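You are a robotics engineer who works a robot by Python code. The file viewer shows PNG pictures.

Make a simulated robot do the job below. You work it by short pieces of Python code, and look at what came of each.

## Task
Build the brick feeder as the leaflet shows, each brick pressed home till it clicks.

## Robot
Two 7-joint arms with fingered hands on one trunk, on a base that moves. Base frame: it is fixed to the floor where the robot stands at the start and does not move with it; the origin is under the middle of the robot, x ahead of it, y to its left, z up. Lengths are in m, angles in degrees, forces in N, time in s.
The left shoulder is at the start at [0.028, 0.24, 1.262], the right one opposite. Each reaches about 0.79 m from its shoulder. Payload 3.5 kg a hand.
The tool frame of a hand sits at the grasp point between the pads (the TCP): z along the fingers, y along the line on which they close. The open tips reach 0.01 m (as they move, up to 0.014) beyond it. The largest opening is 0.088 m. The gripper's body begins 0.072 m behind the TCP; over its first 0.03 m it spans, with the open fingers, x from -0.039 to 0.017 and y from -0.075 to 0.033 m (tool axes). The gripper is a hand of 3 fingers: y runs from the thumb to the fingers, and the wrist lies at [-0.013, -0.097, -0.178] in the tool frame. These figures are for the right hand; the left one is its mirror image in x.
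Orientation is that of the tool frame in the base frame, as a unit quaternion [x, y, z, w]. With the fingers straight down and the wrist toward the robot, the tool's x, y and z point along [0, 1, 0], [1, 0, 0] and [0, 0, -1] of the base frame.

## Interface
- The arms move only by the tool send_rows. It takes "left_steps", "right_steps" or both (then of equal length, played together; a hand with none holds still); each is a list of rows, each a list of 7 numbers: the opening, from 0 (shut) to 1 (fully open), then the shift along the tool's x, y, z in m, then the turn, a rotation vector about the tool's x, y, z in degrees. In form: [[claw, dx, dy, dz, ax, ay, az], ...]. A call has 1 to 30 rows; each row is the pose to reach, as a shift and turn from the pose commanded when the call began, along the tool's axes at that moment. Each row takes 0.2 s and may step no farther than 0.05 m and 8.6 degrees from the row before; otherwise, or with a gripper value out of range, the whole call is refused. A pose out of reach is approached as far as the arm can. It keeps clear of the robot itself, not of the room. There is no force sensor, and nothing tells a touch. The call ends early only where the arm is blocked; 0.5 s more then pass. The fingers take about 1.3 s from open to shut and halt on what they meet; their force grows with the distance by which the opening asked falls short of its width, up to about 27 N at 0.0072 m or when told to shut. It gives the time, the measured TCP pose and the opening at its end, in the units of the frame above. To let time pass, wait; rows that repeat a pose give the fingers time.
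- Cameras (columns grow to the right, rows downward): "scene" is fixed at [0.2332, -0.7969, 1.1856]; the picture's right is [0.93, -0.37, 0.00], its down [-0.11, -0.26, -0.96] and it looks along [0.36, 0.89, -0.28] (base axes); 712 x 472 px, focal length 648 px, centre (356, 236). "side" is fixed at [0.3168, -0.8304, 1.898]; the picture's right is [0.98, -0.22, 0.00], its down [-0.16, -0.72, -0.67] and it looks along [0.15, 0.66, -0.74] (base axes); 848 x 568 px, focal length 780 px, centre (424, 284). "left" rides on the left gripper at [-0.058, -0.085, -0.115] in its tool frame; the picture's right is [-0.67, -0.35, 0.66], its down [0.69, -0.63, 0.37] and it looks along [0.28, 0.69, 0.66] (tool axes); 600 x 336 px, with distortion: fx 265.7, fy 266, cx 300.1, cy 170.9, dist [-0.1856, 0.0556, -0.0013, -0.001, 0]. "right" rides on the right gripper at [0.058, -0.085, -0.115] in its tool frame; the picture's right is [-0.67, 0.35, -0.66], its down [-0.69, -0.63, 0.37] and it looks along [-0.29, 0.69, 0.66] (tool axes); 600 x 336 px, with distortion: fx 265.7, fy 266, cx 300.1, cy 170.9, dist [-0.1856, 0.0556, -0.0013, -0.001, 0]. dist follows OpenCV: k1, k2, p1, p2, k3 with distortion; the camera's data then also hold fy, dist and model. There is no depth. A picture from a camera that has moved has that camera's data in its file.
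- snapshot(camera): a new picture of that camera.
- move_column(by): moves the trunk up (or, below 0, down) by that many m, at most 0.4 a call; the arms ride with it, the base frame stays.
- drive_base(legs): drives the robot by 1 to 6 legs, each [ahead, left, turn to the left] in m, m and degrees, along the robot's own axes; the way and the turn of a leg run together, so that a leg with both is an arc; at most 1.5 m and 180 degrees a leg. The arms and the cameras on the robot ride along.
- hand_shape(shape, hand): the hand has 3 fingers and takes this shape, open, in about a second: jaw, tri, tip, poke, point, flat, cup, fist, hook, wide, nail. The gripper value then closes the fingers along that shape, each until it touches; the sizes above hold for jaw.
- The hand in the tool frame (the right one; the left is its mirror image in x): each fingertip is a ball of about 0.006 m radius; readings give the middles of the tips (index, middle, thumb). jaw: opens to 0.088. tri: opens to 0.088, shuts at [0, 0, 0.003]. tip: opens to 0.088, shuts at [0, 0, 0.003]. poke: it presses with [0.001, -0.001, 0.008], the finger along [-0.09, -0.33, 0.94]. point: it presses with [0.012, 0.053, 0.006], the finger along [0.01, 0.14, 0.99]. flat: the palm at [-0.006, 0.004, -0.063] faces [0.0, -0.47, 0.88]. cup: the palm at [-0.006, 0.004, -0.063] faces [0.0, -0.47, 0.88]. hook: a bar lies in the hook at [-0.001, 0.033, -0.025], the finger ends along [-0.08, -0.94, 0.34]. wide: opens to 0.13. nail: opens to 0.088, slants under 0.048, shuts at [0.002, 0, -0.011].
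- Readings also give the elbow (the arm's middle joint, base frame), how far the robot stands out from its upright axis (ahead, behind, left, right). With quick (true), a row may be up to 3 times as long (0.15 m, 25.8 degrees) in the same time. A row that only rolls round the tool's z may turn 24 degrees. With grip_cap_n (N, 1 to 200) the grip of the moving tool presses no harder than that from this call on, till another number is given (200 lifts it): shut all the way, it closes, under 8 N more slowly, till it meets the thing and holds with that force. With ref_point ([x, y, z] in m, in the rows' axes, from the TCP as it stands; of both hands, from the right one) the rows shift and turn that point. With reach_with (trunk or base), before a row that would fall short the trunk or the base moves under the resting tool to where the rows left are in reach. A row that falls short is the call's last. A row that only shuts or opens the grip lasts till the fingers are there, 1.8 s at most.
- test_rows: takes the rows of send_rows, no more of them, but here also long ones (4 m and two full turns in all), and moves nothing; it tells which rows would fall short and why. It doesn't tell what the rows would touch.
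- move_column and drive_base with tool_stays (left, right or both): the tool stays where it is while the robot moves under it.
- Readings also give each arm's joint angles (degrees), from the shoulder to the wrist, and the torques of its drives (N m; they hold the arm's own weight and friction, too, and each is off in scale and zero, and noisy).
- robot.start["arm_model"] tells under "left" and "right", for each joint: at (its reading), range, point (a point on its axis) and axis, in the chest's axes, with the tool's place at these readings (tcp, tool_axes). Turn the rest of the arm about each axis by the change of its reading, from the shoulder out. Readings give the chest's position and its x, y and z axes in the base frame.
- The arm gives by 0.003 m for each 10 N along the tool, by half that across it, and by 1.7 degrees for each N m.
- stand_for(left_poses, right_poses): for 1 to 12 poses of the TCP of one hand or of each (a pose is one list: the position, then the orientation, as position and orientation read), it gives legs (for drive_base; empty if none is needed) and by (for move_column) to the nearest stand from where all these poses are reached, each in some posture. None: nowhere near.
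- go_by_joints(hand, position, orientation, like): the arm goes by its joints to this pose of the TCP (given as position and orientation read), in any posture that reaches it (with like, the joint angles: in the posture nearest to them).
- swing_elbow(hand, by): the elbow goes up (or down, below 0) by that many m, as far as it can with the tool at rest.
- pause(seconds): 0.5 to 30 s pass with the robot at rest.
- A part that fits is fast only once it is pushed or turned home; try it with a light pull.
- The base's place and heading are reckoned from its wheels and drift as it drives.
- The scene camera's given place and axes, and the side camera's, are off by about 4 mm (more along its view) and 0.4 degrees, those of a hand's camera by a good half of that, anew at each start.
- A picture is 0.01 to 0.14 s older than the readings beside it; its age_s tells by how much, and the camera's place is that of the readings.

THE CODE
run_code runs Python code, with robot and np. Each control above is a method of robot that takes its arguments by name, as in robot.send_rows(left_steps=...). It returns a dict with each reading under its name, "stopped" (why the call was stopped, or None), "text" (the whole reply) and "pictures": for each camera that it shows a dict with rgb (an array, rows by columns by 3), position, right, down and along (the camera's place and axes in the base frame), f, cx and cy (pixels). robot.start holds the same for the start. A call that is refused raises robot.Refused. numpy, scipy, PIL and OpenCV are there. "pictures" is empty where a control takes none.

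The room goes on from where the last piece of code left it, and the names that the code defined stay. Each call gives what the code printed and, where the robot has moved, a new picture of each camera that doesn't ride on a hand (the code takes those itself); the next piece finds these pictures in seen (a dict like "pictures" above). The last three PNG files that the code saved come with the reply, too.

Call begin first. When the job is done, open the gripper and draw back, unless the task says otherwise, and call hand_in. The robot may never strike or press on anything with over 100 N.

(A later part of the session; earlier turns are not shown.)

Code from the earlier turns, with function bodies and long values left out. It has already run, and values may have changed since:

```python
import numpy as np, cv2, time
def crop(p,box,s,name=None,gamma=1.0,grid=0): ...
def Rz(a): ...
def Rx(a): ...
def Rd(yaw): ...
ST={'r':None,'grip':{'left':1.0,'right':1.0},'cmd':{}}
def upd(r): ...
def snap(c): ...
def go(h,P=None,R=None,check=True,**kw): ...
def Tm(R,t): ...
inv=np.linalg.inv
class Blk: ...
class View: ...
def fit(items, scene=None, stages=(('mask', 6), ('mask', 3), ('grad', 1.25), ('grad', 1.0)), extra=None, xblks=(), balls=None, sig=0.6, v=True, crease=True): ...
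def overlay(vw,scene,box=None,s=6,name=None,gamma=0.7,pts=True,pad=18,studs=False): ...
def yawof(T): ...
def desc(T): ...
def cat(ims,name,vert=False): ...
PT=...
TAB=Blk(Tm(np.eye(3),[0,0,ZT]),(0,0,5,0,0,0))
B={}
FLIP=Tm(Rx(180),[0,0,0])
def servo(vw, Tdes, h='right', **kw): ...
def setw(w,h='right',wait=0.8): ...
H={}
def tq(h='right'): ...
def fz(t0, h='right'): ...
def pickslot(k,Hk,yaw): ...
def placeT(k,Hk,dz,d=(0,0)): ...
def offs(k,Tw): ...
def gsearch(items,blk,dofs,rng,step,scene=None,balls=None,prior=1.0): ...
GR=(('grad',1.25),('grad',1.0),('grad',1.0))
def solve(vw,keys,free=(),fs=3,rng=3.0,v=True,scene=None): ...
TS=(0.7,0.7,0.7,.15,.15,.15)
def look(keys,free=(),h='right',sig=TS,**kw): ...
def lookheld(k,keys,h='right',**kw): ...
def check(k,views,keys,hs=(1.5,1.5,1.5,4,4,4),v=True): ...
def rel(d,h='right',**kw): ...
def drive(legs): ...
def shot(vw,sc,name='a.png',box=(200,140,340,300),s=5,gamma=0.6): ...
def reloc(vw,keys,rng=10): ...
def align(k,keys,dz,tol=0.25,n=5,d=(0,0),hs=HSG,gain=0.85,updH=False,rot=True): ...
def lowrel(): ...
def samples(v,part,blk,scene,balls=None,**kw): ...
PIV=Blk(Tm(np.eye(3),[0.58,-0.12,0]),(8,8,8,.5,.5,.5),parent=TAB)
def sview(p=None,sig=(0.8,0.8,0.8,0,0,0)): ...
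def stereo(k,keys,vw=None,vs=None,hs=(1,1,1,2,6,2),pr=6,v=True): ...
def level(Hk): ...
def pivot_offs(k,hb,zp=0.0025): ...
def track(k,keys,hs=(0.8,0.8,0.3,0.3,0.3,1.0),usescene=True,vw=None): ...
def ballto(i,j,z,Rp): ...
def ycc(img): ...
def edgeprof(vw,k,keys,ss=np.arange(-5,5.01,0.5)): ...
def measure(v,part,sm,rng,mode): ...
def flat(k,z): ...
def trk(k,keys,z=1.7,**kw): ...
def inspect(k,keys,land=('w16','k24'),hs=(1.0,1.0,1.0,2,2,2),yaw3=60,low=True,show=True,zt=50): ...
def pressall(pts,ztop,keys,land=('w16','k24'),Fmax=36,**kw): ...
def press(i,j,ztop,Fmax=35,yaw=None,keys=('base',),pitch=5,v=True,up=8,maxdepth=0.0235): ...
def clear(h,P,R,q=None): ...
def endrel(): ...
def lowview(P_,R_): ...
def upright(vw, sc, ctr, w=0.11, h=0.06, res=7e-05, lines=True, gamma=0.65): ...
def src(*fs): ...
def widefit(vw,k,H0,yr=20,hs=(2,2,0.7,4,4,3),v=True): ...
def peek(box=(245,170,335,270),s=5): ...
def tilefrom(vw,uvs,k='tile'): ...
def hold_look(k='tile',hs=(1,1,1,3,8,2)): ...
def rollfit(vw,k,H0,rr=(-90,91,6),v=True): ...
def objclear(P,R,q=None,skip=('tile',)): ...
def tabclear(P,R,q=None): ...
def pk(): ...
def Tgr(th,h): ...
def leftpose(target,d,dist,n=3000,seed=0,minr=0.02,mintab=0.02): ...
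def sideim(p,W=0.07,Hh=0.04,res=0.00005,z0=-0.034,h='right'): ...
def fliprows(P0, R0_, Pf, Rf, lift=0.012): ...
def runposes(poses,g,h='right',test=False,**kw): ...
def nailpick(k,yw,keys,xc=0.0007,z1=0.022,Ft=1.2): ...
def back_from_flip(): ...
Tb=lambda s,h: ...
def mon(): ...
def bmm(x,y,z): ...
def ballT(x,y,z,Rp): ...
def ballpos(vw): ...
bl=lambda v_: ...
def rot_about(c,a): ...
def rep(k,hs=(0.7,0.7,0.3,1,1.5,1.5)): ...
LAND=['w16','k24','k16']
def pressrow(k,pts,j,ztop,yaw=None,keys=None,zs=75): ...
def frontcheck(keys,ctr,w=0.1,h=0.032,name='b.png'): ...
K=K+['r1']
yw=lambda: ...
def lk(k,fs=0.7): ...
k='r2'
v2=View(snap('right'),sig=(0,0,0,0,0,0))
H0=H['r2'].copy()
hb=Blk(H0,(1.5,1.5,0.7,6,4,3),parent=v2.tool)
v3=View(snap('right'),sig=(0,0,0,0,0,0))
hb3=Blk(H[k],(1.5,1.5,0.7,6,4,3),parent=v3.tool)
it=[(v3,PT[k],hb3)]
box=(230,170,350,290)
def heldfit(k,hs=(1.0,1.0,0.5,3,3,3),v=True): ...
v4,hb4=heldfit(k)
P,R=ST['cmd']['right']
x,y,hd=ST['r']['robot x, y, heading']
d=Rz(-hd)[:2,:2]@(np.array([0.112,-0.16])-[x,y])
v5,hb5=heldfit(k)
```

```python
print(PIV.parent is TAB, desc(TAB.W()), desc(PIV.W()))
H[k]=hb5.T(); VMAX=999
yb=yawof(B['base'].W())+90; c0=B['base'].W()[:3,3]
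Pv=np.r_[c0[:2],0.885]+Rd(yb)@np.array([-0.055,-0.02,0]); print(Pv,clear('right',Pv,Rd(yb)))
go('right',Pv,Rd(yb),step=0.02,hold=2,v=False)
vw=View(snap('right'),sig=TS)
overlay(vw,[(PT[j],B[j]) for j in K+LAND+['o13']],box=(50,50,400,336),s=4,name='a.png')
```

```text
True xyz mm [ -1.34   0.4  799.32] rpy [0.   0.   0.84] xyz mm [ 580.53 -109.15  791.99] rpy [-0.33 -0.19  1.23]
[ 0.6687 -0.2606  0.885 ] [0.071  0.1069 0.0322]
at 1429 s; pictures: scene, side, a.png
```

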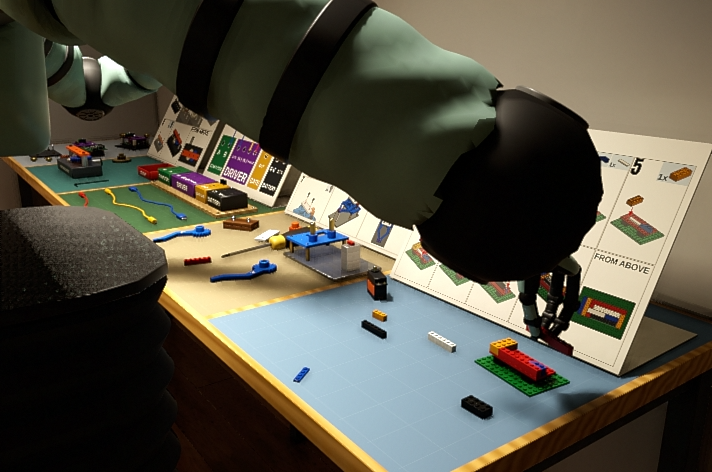

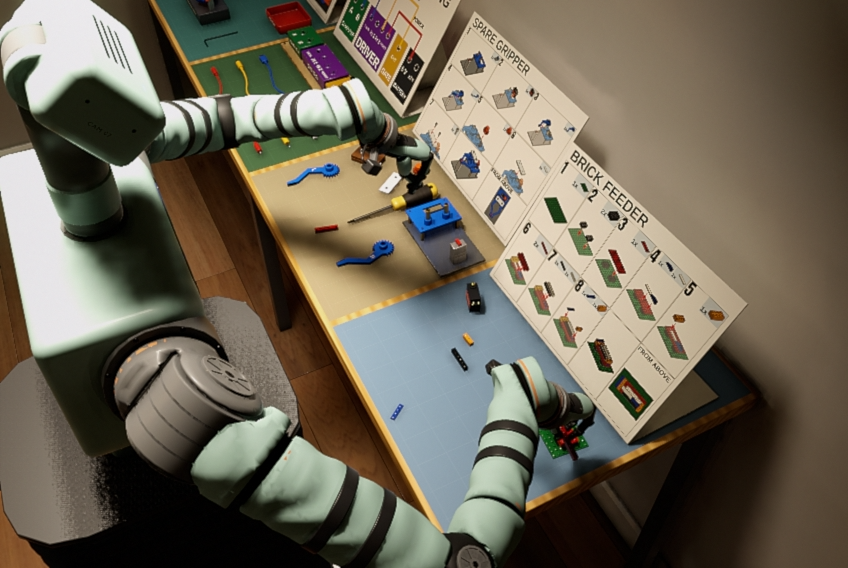

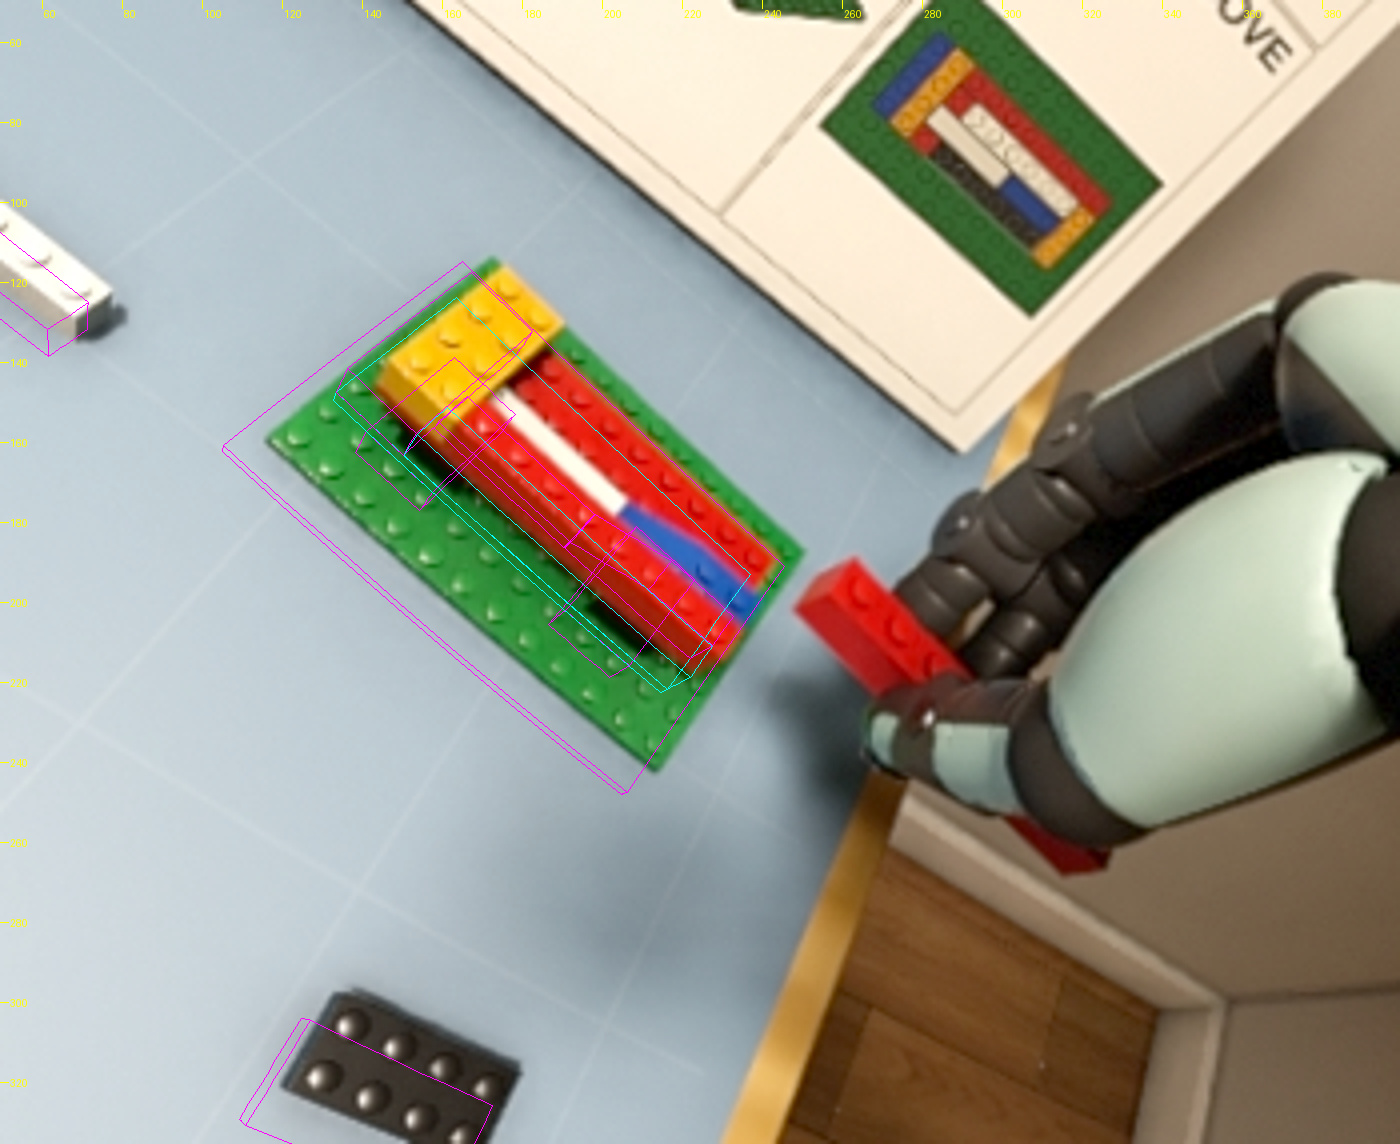

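```python
reloc(vw,K+['w16','k24'],rng=14)
print(desc(B['base'].W()),desc(TAB.W()))
overlay(vw,[(PT[j],B[j]) for j in K+LAND+['o13']],box=(20,50,300,336),s=4,name='a.png')
```

```text
ri543/base n=226 mad=0.33 mean=-0.06; ri543/k1 n=14 mad=0.73 mean=+0.73; ri543/k2 n=13 mad=0.16 mean=-0.15; ri543/rp n=91 mad=0.35 mean=-0.09; ri543/slope n=32 mad=0.29 mean=+0.11; ri543/tile n=27 mad=0.42 mean=-0.42; ri543/o24 n=56 mad=0.49 mean=+0.15; ri543/r1 n=101 mad=0.23 mean=-0.18; ri543/w16 n=115 mad=0.27 mean=-0.17; ri543/k24 n=40 mad=0.59 mean=-0.59
shift [ 7.1776 -1.5445  0.      0.      0.      1.2517] [-0.0352  0.0076  0.2426  0.0676  0.1714 -0.0264]
xyz mm [ 686.48 -204.6   799.32] rpy [  0.     0.   -79.22] xyz mm [  1.56 -16.06 799.32] rpy [0.   0.   2.09]
at 1429 s; pictures: a.png
```

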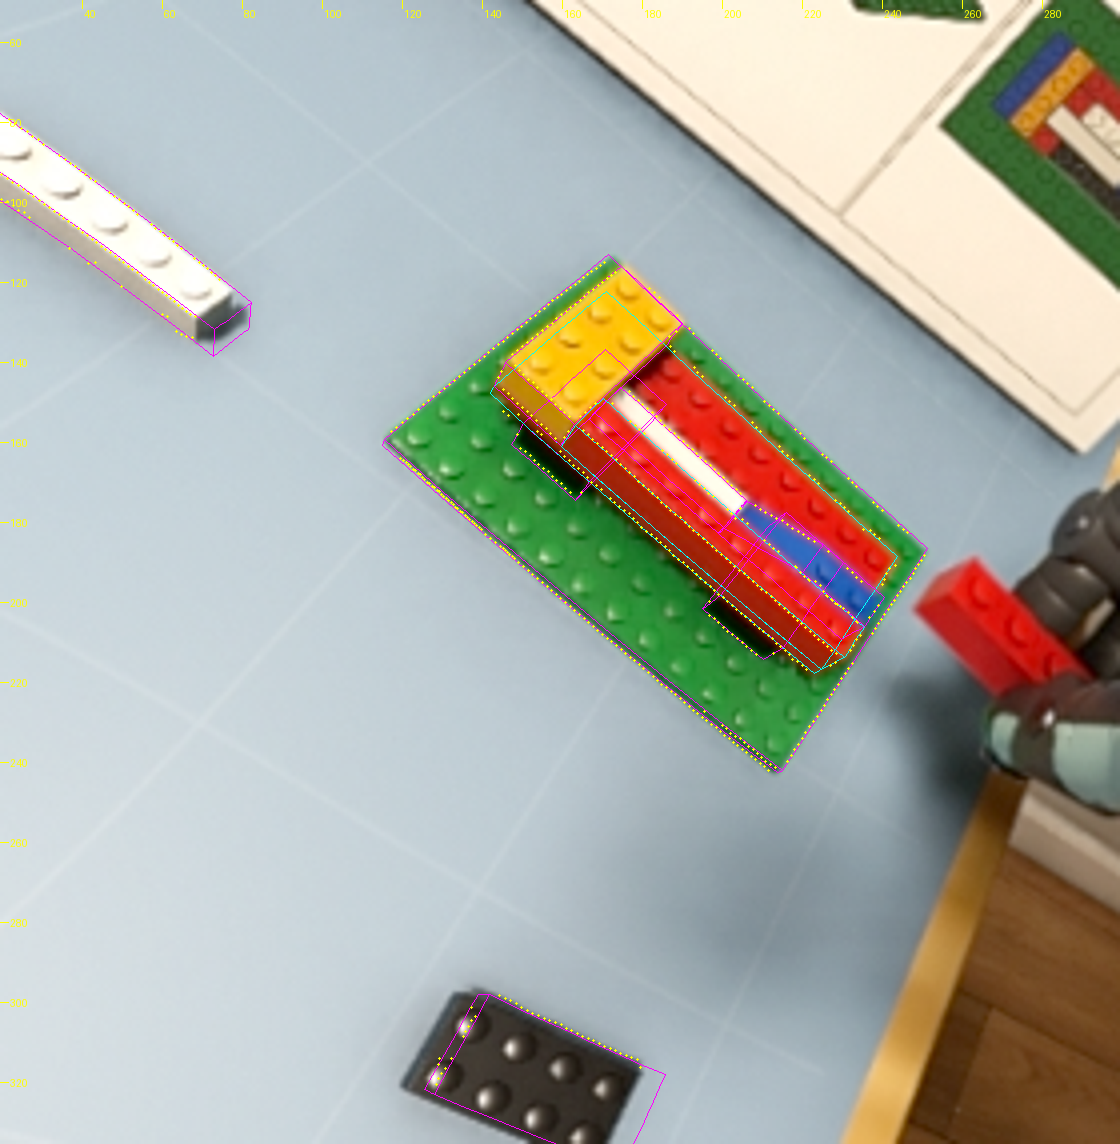

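```python
Wb=B['base'].W().copy()
Tt=TAB.T0.copy(); TAB.T0=Tm(np.eye(3),-0.004*Wb[:3,0])@Tt
vw=View(vw.p,sig=TS); reloc(vw,['w16','k24','k16','o13'],rng=3)
B['base'].T0=inv(TAB.W())@Wb; B['base'].x[:]=0
solve(vw,K+['w16','k24'],free=['base'],fs=1)
print(desc(B['base'].W()),desc(TAB.W()))
vs=sview(sig=(1.5,1.5,0.8,0,0,0)); ss=[(vs,PT[j],B[j]) for j in K+['w16','k24','k16']]; gsearch(ss,vs.loc,[0,1],[4]*2,[.2]*2); print(vs.loc.x)
cat([overlay(vw,[(PT[j],B[j]) for j in K+LAND+['o13']],box=(0,50,280,336),s=3),overlay(vs,[(PT[j],B[j]) for j in K+LAND+['o13']],box=(350,300,580,430),s=5)],'a.png')
```

```text
ri543/w16 n=124 mad=0.12 mean=-0.11; ri543/k24 n=35 mad=0.04 mean=+0.01
shift [-0.2709 -1.075   0.      0.      0.     -0.3908] [ 0.0013  0.0053 -0.032  -0.0272  0.0236  0.0085]
ri543/base n=198 mad=0.10 mean=+0.03; ri543/k1 n=14 mad=0.21 mean=+0.21; ri543/k2 n=13 mad=0.13 mean=+0.13; ri543/rp n=89 mad=0.18 mean=+0.06; ri543/slope n=32 mad=0.22 mean=+0.22; ri543/tile n=27 mad=0.14 mean=-0.14; ri543/o24 n=56 mad=0.12 mean=-0.09; ri543/r1 n=101 mad=0.22 mean=-0.18; ri543/w16 n=124 mad=0.13 mean=-0.11; ri543/k24 n=34 mad=0.05 mean=-0.03
tool xyz mm [ 670.17 -262.24  884.99] rpy [179.97  -0.27  99.28] corr [ 0.07 -0.04 -0.01  0.03  0.08  0.04]
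base world xyz mm [ 686.62 -204.77  799.32] rpy [  0.     0.   -79.91] | in tool xyz mm [53.65 25.46 85.94] rpy [ -0.03   0.27 179.19]
xyz mm [ 686.62 -204.77  799.32] rpy [  0.     0.   -79.91] xyz mm [  1.2   -8.92 799.32] rpy [0.  0.  1.7]
[0.2 0.2 0.  0.  0.  0. ]
at 1429 s; pictures: a.png
```

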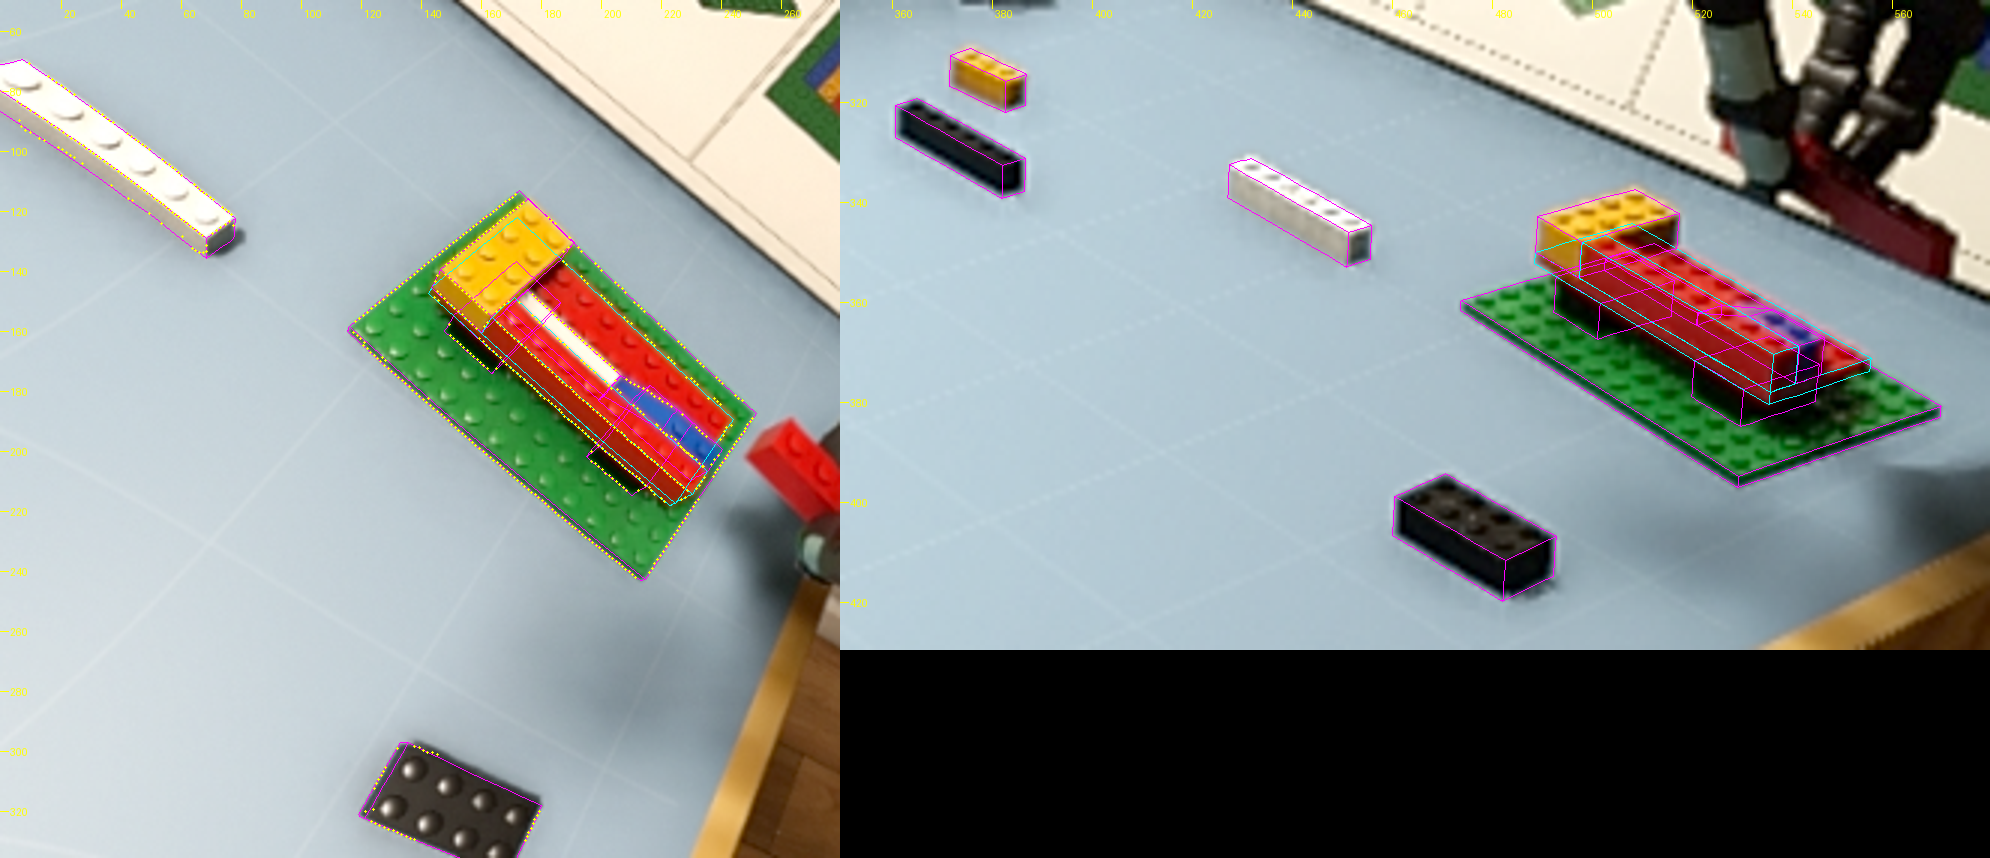

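```python
k='r2'; VMAX=260
print(pickslot(k,H[k],10))
Tp=placeT(k,level(H[k]),22,d=(3,5.5)); print(desc(Tp),clear('right',Tp[:3,3],Tp[:3,:3]))
go('right',Tp[:3,3]+[0,0,0.015],Tp[:3,:3],step=0.015,v=False); go('right',Tp[:3,3],Tp[:3,:3],step=0.008,hold=2,v=False)
vw,vs,hb=stereo(k,K,hs=(1,1,1,3,3,3),pr=0); print(np.round(offs(k,hb.W()),2))
cat([shot(vw,[(PT[k],hb)]+[(PT[j],B[j]) for j in ('r1','o24','tile')],None,box=(200,150,350,300)),overlay(vs,[(PT[k],hb)],box=(480,300,580,390),s=9)],'a.png')
```

```text
180
xyz mm [ 697.77 -203.9   847.99] rpy [180.     0.   102.59] [ 0.034   0.0513 -0.0053]
ri545/base n=171 mad=0.06 mean=-0.04; ri545/k1 n=20 mad=0.24 mean=+0.23; ri545/k2 n=16 mad=0.13 mean=+0.13; ri545/rp n=81 mad=0.19 mean=+0.08; ri545/slope n=28 mad=0.28 mean=-0.18; ri545/tile n=31 mad=0.07 mean=-0.03; ri545/o24 n=102 mad=0.15 mean=+0.15; ri545/r1 n=110 mad=0.10 mean=-0.03; sc546/base n=91 mad=0.05 mean=+0.01; sc546/k1 n=5 mad=0.15 mean=+0.15; sc546/k2 n=3 mad=0.23 mean=+0.23; sc546/rp n=40 mad=0.12 mean=+0.12; sc546/slope n=1 mad=0.93 mean=-0.93; sc546/o24 n=20 mad=0.19 mean=-0.16; sc546/r1 n=32 mad=0.21 mean=+0.18; ri545/r2 n=61 mad=0.11 mean=+0.01; sc546/r2 n=33 mad=0.08 mean=+0.05
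held xyz mm [-9.77 -1.91 11.  ] rpy [0.71 2.03 2.1 ] [0.23 0.32 0.36 1.11 0.76 0.7 ]
[ 5.    4.54 22.52 -0.97  2.09  0.63]
at 1432 s; pictures: scene, side, a.png
```

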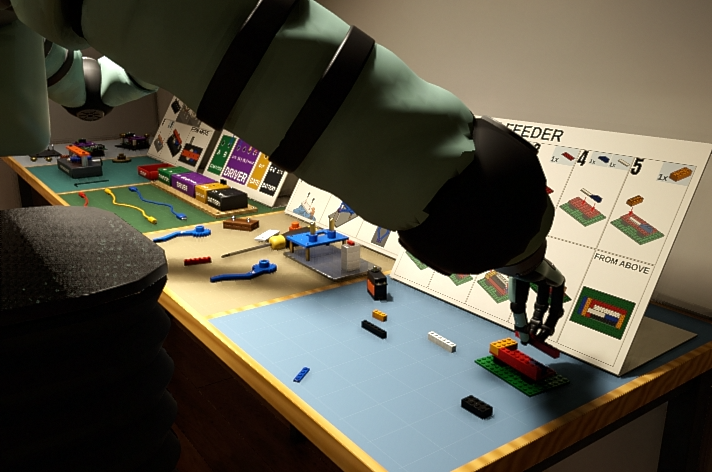

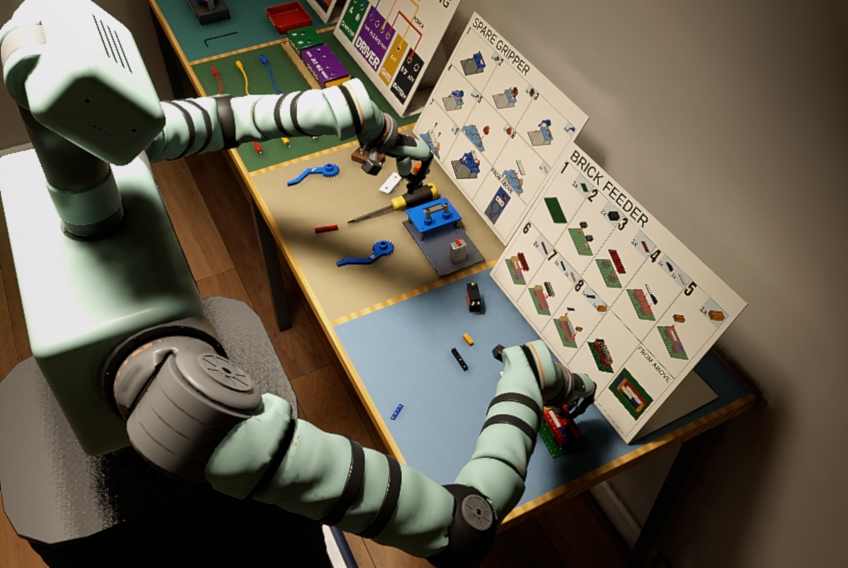

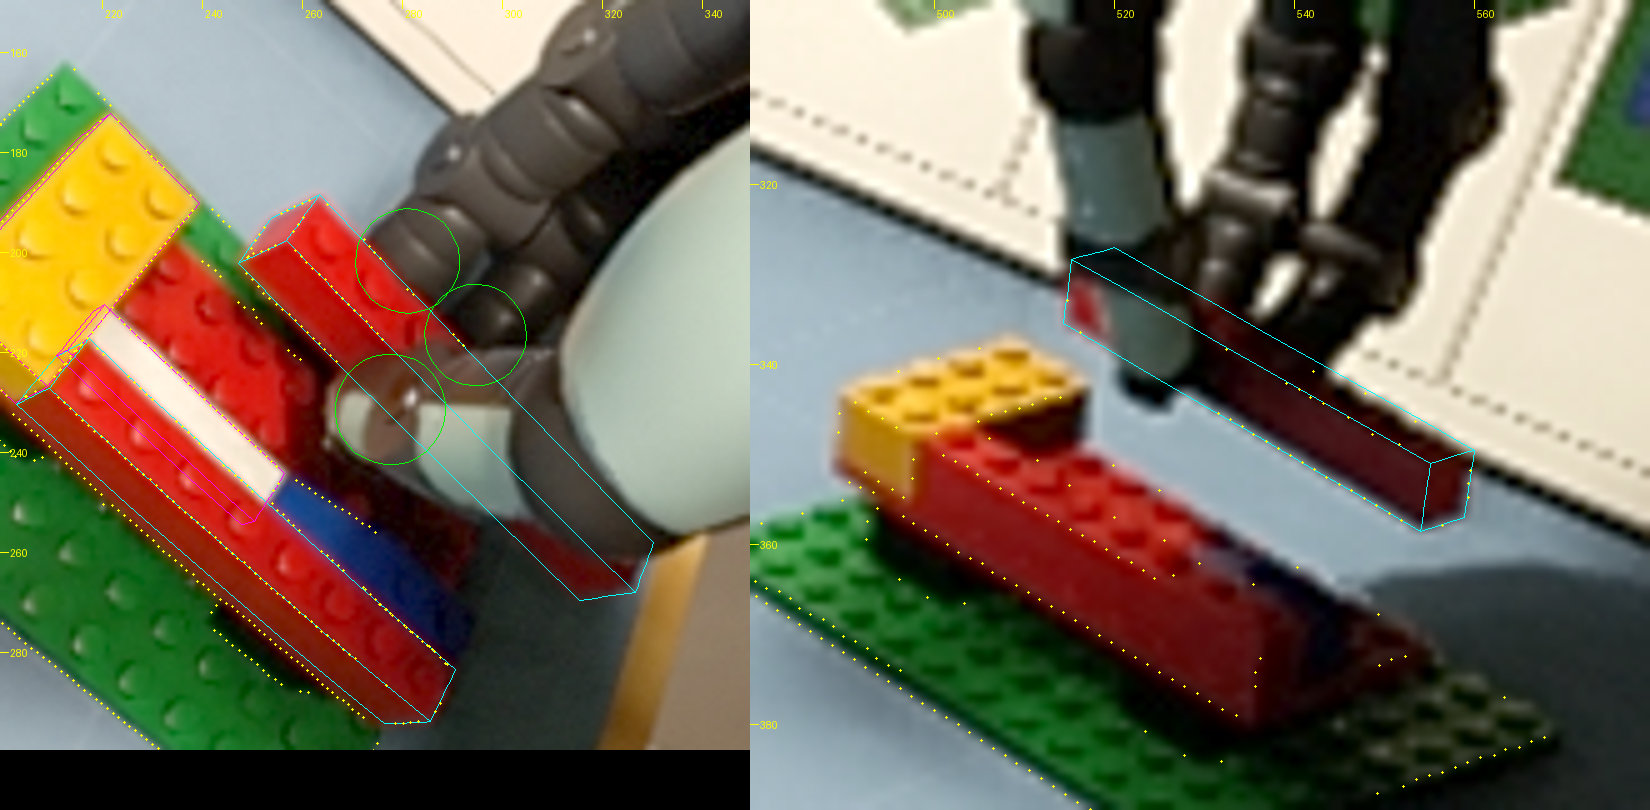

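```python
H[k]=hb.T()
servo(vw,placeT(k,H[k],14,d=(2.5,5.8)),step=0.004,hold=2,v=False)
vw,hb=align(k,K,13,d=(2.5,5.8),tol=0.35,hs=(0.5,0.5,0.2,0.5,0.5,1.0))
t0=tq()
def down(k,steps,d,Ft=1.3,hs=(0.5,0.5,0.2,0.5,0.5,1.0),t0=None):
    t0=tq() if t0 is None else t0; corr=np.zeros(3)
    for s in steps:
        rel(corr+[0,0,-s],hold=2,step=0.002); F=fz(t0)
        vw,hb=lookheld(k,K,hs=hs,v=False); o=offs(k,hb.W())
        print(' down',np.round(o,2),'F',round(F,1),'hand',np.round(hb.x,2),'corr',np.round(vw.tool.x[:3],1),ST['r']['right_grip_width'])
        if F>Ft: break
        corr=B['base'].W()[:3,:3]@np.clip(np.array([d[0]-o[0],d[1]-o[1],0])*0.6,-0.6,0.6)
    return vw,hb
vw,hb=down(k,[2,2,1.5,1.2],(2.5,5.8),t0=t0)
vs=sview()
cat([shot(vw,[(PT[k],hb)]+[(PT[j],B[j]) for j in ('r1','o24','tile')],None,box=(200,150,350,300)),overlay(vs,[(PT[k],hb)],box=(480,310,580,390),s=9,pts=False)],'a.png')
```

```text
align [ 2.45  6.48 13.57  0.22  0.23  0.36] hand [-0.01  0.13 -0.   -0.08 -0.07 -0.2 ]
 align [ 2.07  4.92 12.81  0.12  0.26 -0.17] hand [-0.    0.12 -0.   -0.05 -0.07 -0.16]
 align [ 3.22  6.47 13.43  0.19  0.12 -0.11] hand [-0.01  0.14 -0.   -0.07 -0.06 -0.24]
 align [ 2.94  5.04 13.94  0.22  0.08 -0.18] hand [-0.02  0.13 -0.   -0.07 -0.07 -0.16]
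 align [ 1.85  6.31 12.69  0.19  0.14 -0.05] hand [-0.01  0.16 -0.   -0.09 -0.08 -0.27]
 align [ 2.17  6.16 12.63  0.18  0.14 -0.08] hand [-0.    0.14 -0.01 -0.07 -0.06 -0.24]
 down [ 2.31  5.77 10.84  0.15  0.16 -0.08] F 0.0 hand [-0.    0.15 -0.   -0.08 -0.09 -0.25] corr [-0.1 -0.4  0.5] 0.0039
 down [ 2.19  6.11  8.4   0.47 -0.03  0.16] F -0.6 hand [-0.04  0.11 -0.   -0.13 -0.07 -0.11] corr [ 0.9 -0.5 -0. ] 0.0039
 down [ 2.34  5.72  7.6   0.46 -0.02  0.09] F -0.1 hand [ 0.    0.09  0.   -0.12 -0.09 -0.05] corr [0.8 0.7 0.1] 0.0039
 down [ 2.84  6.46  5.29  0.39 -0.02  0.01] F -0.3 hand [ 0.03  0.05  0.01 -0.08 -0.11  0.01] corr [-0.9 -0.5  0.7] 0.0039
at 1440 s; pictures: scene, side, a.png
```

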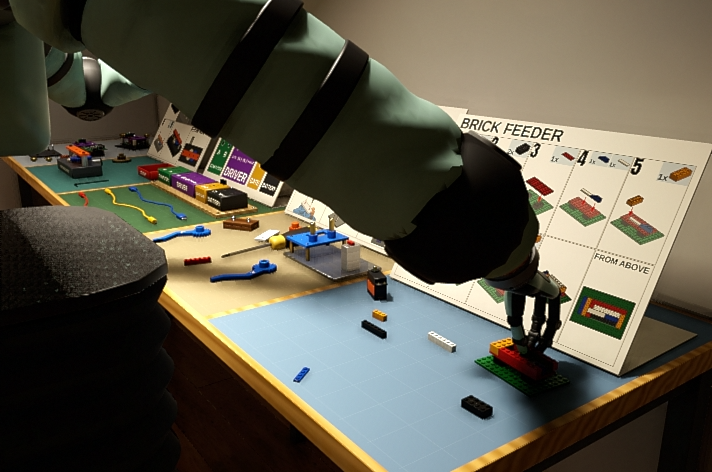

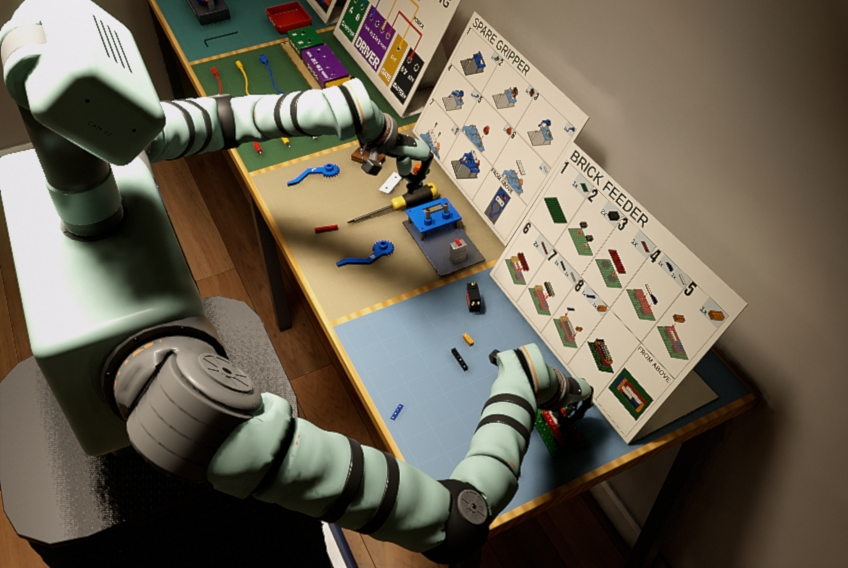

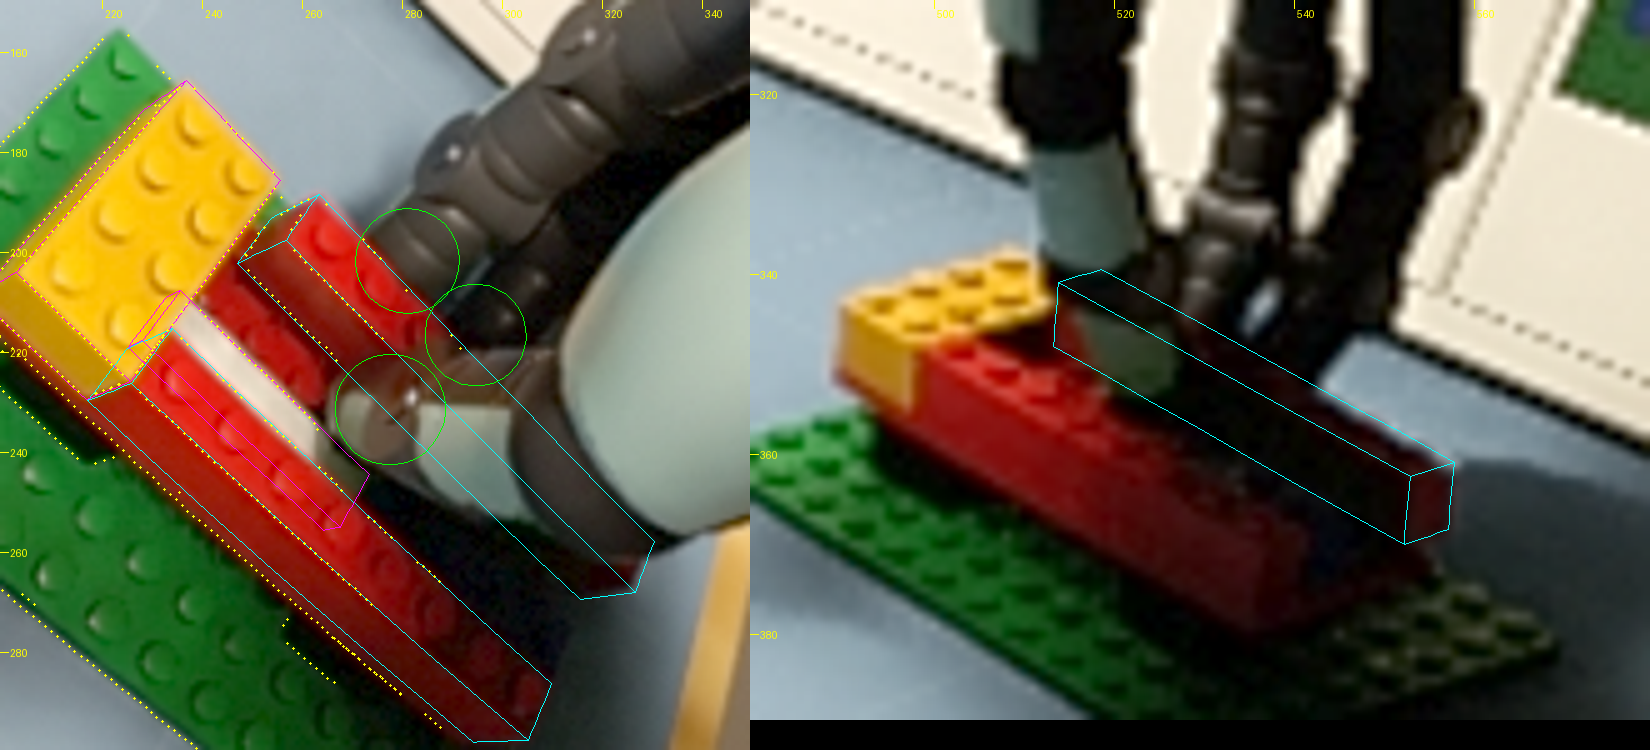

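```python
rel(B['base'].W()[:3,:3]@np.array([-0.2,-1.2,0]),hold=2,step=0.001)
vw,hb=down(k,[0.7,0.7,0.7,0.6,0.6,0.6],(2.6,5.0),t0=t0,Ft=1.2)
vs=sview()
cat([shot(vw,[(PT[k],hb)]+[(PT[j],B[j]) for j in ('r1','o24','tile')],None,box=(200,150,350,300)),overlay(vs,[(PT[k],hb)],box=(480,310,580,390),s=9,pts=False,gamma=0.5)],'a.png')
```

```text
down [ 3.2   4.81  5.03  0.37 -0.04  0.07] F -0.1 hand [ 0.03  0.06  0.01 -0.08 -0.14 -0.03] corr [0.4 0.6 0.6] 0.0039
 down [ 2.48  4.92  4.48  0.31 -0.07  0.09] F -0.1 hand [ 0.04  0.01  0.01 -0.   -0.12 -0.06] corr [-0.6  0.1 -0.3] 0.0039
 down [ 2.59  4.47  4.    0.28 -0.07  0.14] F 0.5 hand [ 0.07 -0.01  0.    0.03 -0.12 -0.11] corr [-0.2  0.9 -0.1] 0.0039
 down [ 2.53  5.15  3.87  0.17 -0.08  0.22] F 1.2 hand [ 0.04 -0.02  0.    0.1  -0.12 -0.2 ] corr [-0.5 -1.3  0.5] 0.0038
at 1444 s; pictures: scene, side, a.png
```

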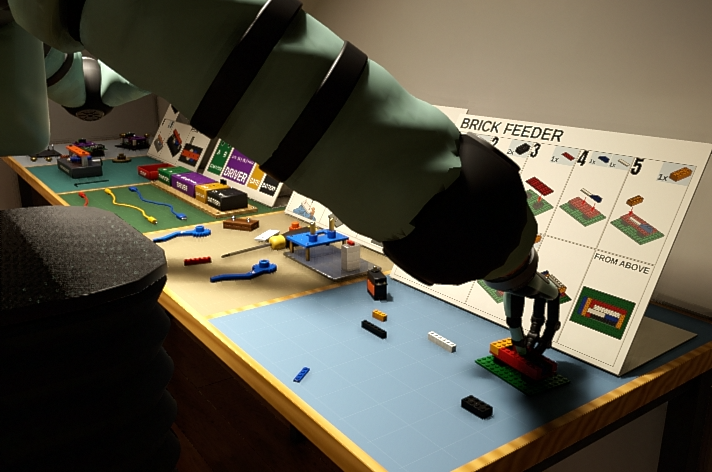

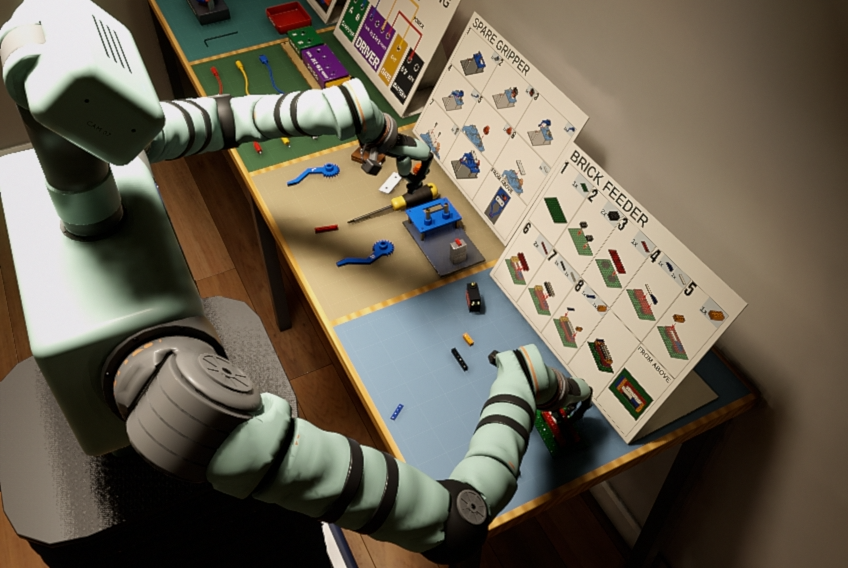

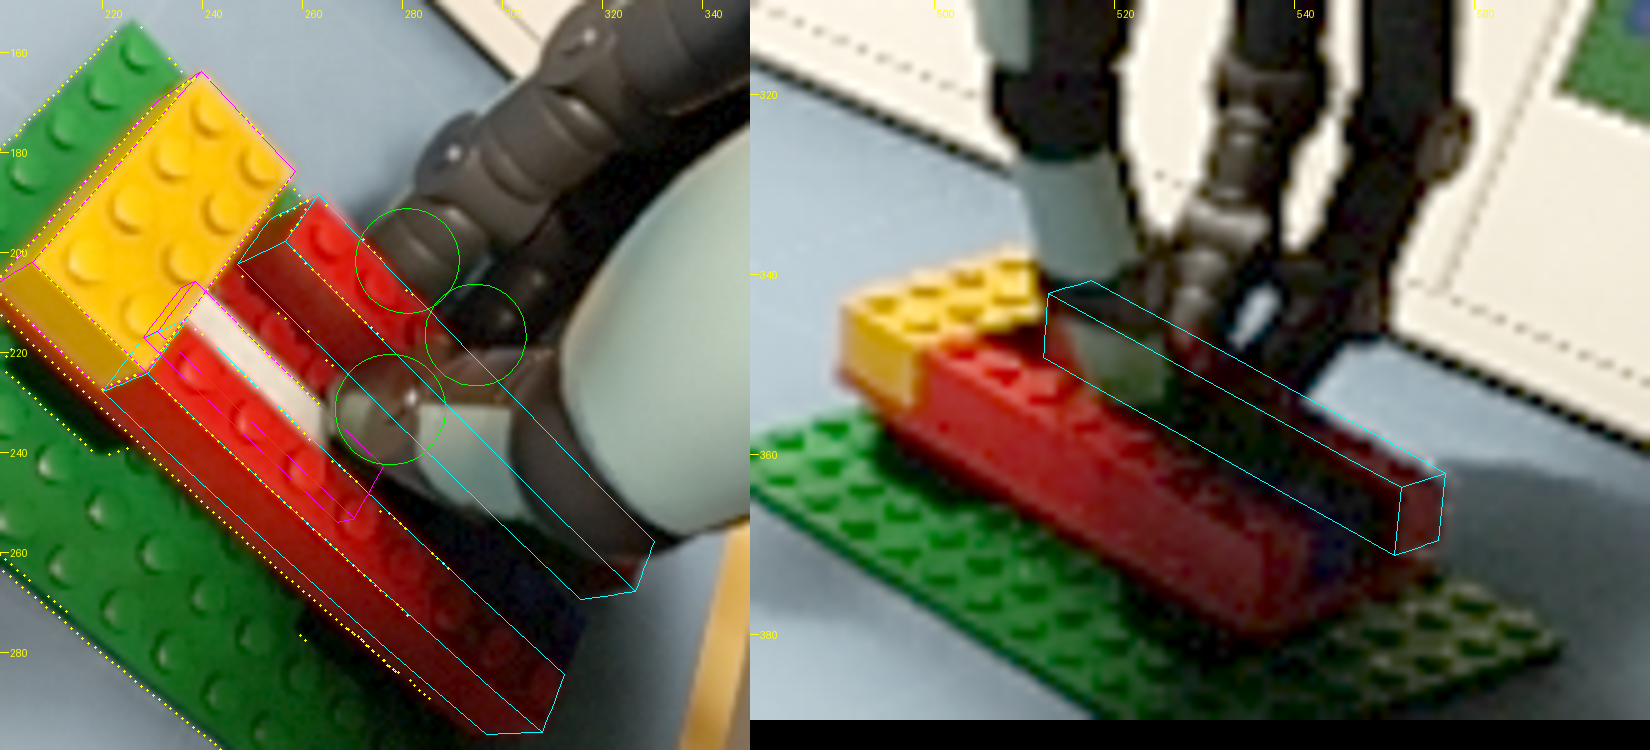

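```python
B[k]=Blk(inv(B['base'].W())@hb.W(),parent=B['base'])
rel([0,0,0.3],hold=1); setw(0.012)
vw,vs,o=trk(k,K,z=1.8); print(np.round(o,2),np.round(vw.tool.x,2),round(fz(t0),1))
cat([shot(vw,[(PT[k],B[k])]+[(PT[j],B[j]) for j in ('r1','o24','tile')],None,box=(200,150,350,300)),overlay(vs,[(PT[k],B[k])],box=(480,310,580,390),s=9,pts=False,gamma=0.5)],'a.png')
```

```text
grip right 0.0119 [[0.0081, 0.0114, 0.0034], [-0.0067, 0.0112, 0.004], [-0.0005, -0.0133, 0.002]] None
0.0121 [[0.0081, 0.0114, 0.0034], [-0.0067, 0.0112, 0.004], [0.0004, -0.0147, 0.0026]]
[ 2.17  6.6   1.8   0.    0.   -0.75] [ 2.62 -0.66  0.43  0.07  0.02  0.14] 1.7
at 1446 s; pictures: scene, side, a.png
```

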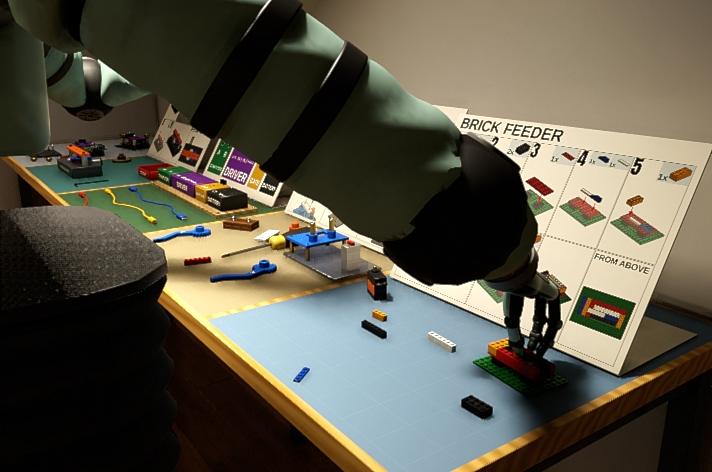

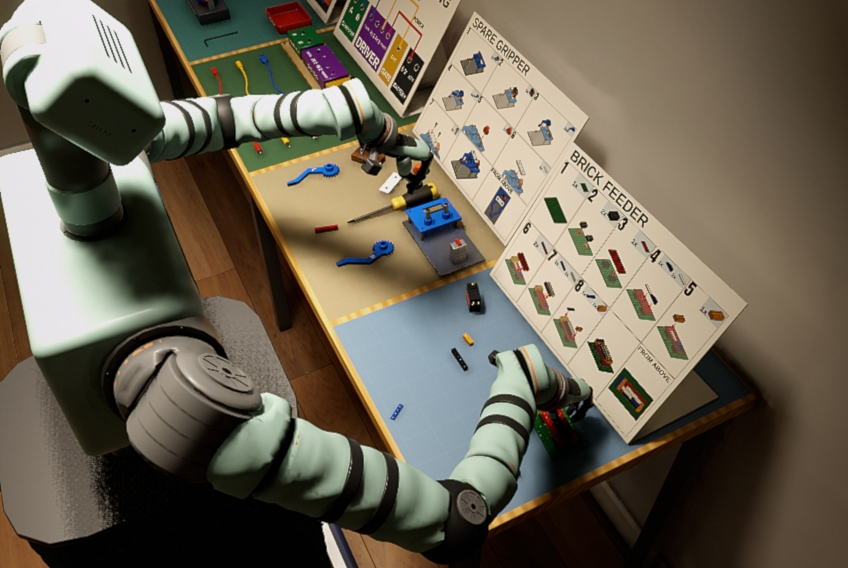

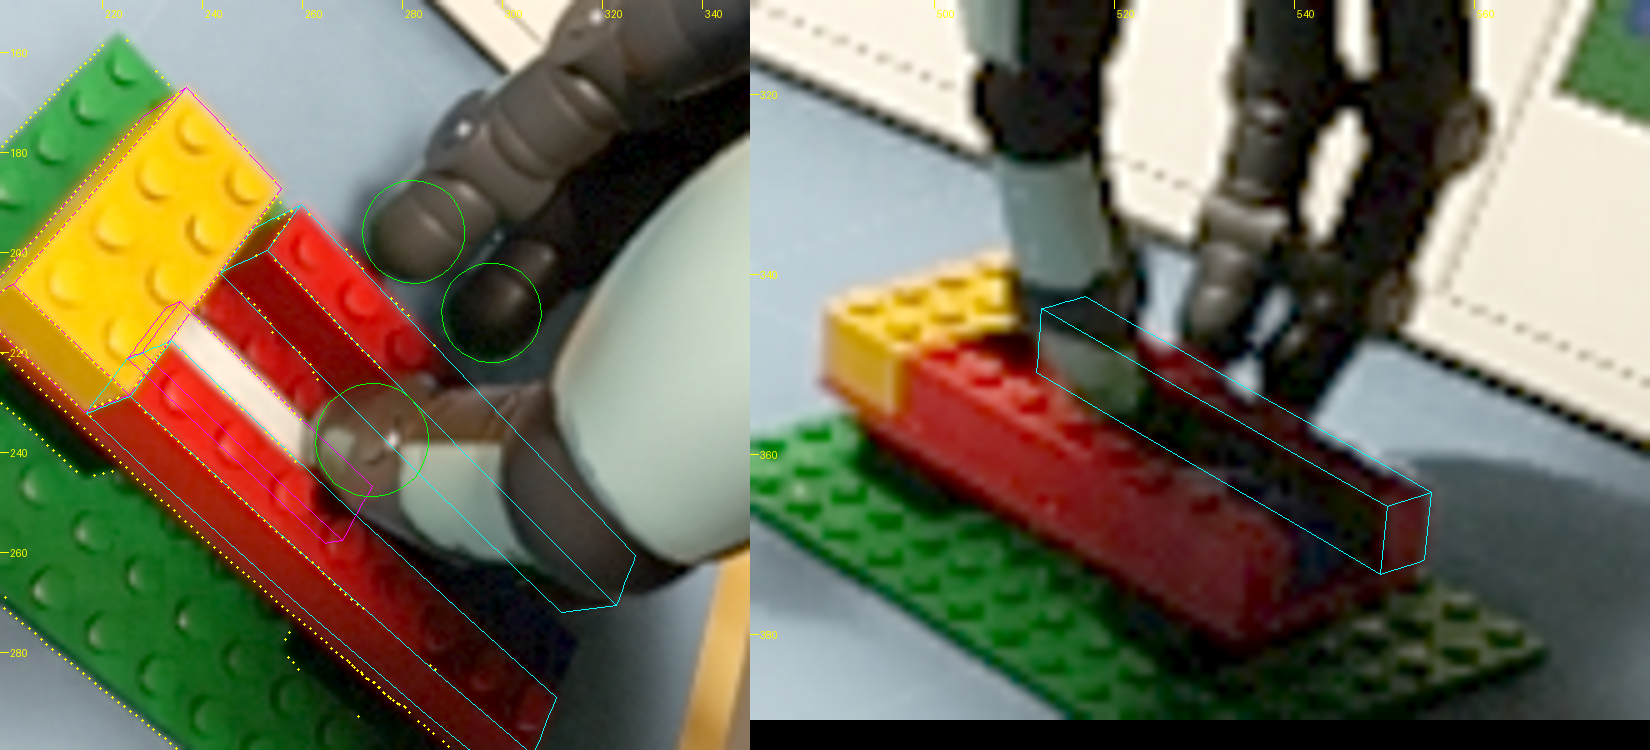

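```python
VMAX=999
rel([0,0,2],step=0.001,hold=1); rel([0,0,16],step=0.004,hold=1)
yb=yawof(B['base'].W())+90; c0=B['base'].W()[:3,3]
go('right',np.r_[c0[:2],0.868]+Rd(yb)@np.array([-0.04,-0.0,0]),Rd(yb),step=0.015,hold=2,v=False)
vw=look(K+['w16','k24'],free=['base'],fs=3,v=False,scene=[(PT[k],B[k])]); print(desc(B['base'].W()))
vs=sview(); b=check(k,[vw],K+['w16','k24'],hs=(1,1,0.7,4,1,1.5),v=False)
cat([overlay(vw,[(PT[k],b)],s=6,pad=25),overlay(vs,[(PT[k],b)],box=(480,325,580,395),s=9,pts=False,gamma=0.6)],'a.png')
```

```text
xyz mm [ 683.07 -205.36  799.32] rpy [  0.     0.   -79.94]
r2 offs [ 1.96  7.83  1.81  0.66  0.4  -2.19] sd [0.18 0.3  0.5  0.8  0.85 0.52]
at 1450 s; pictures: scene, side, a.png
```

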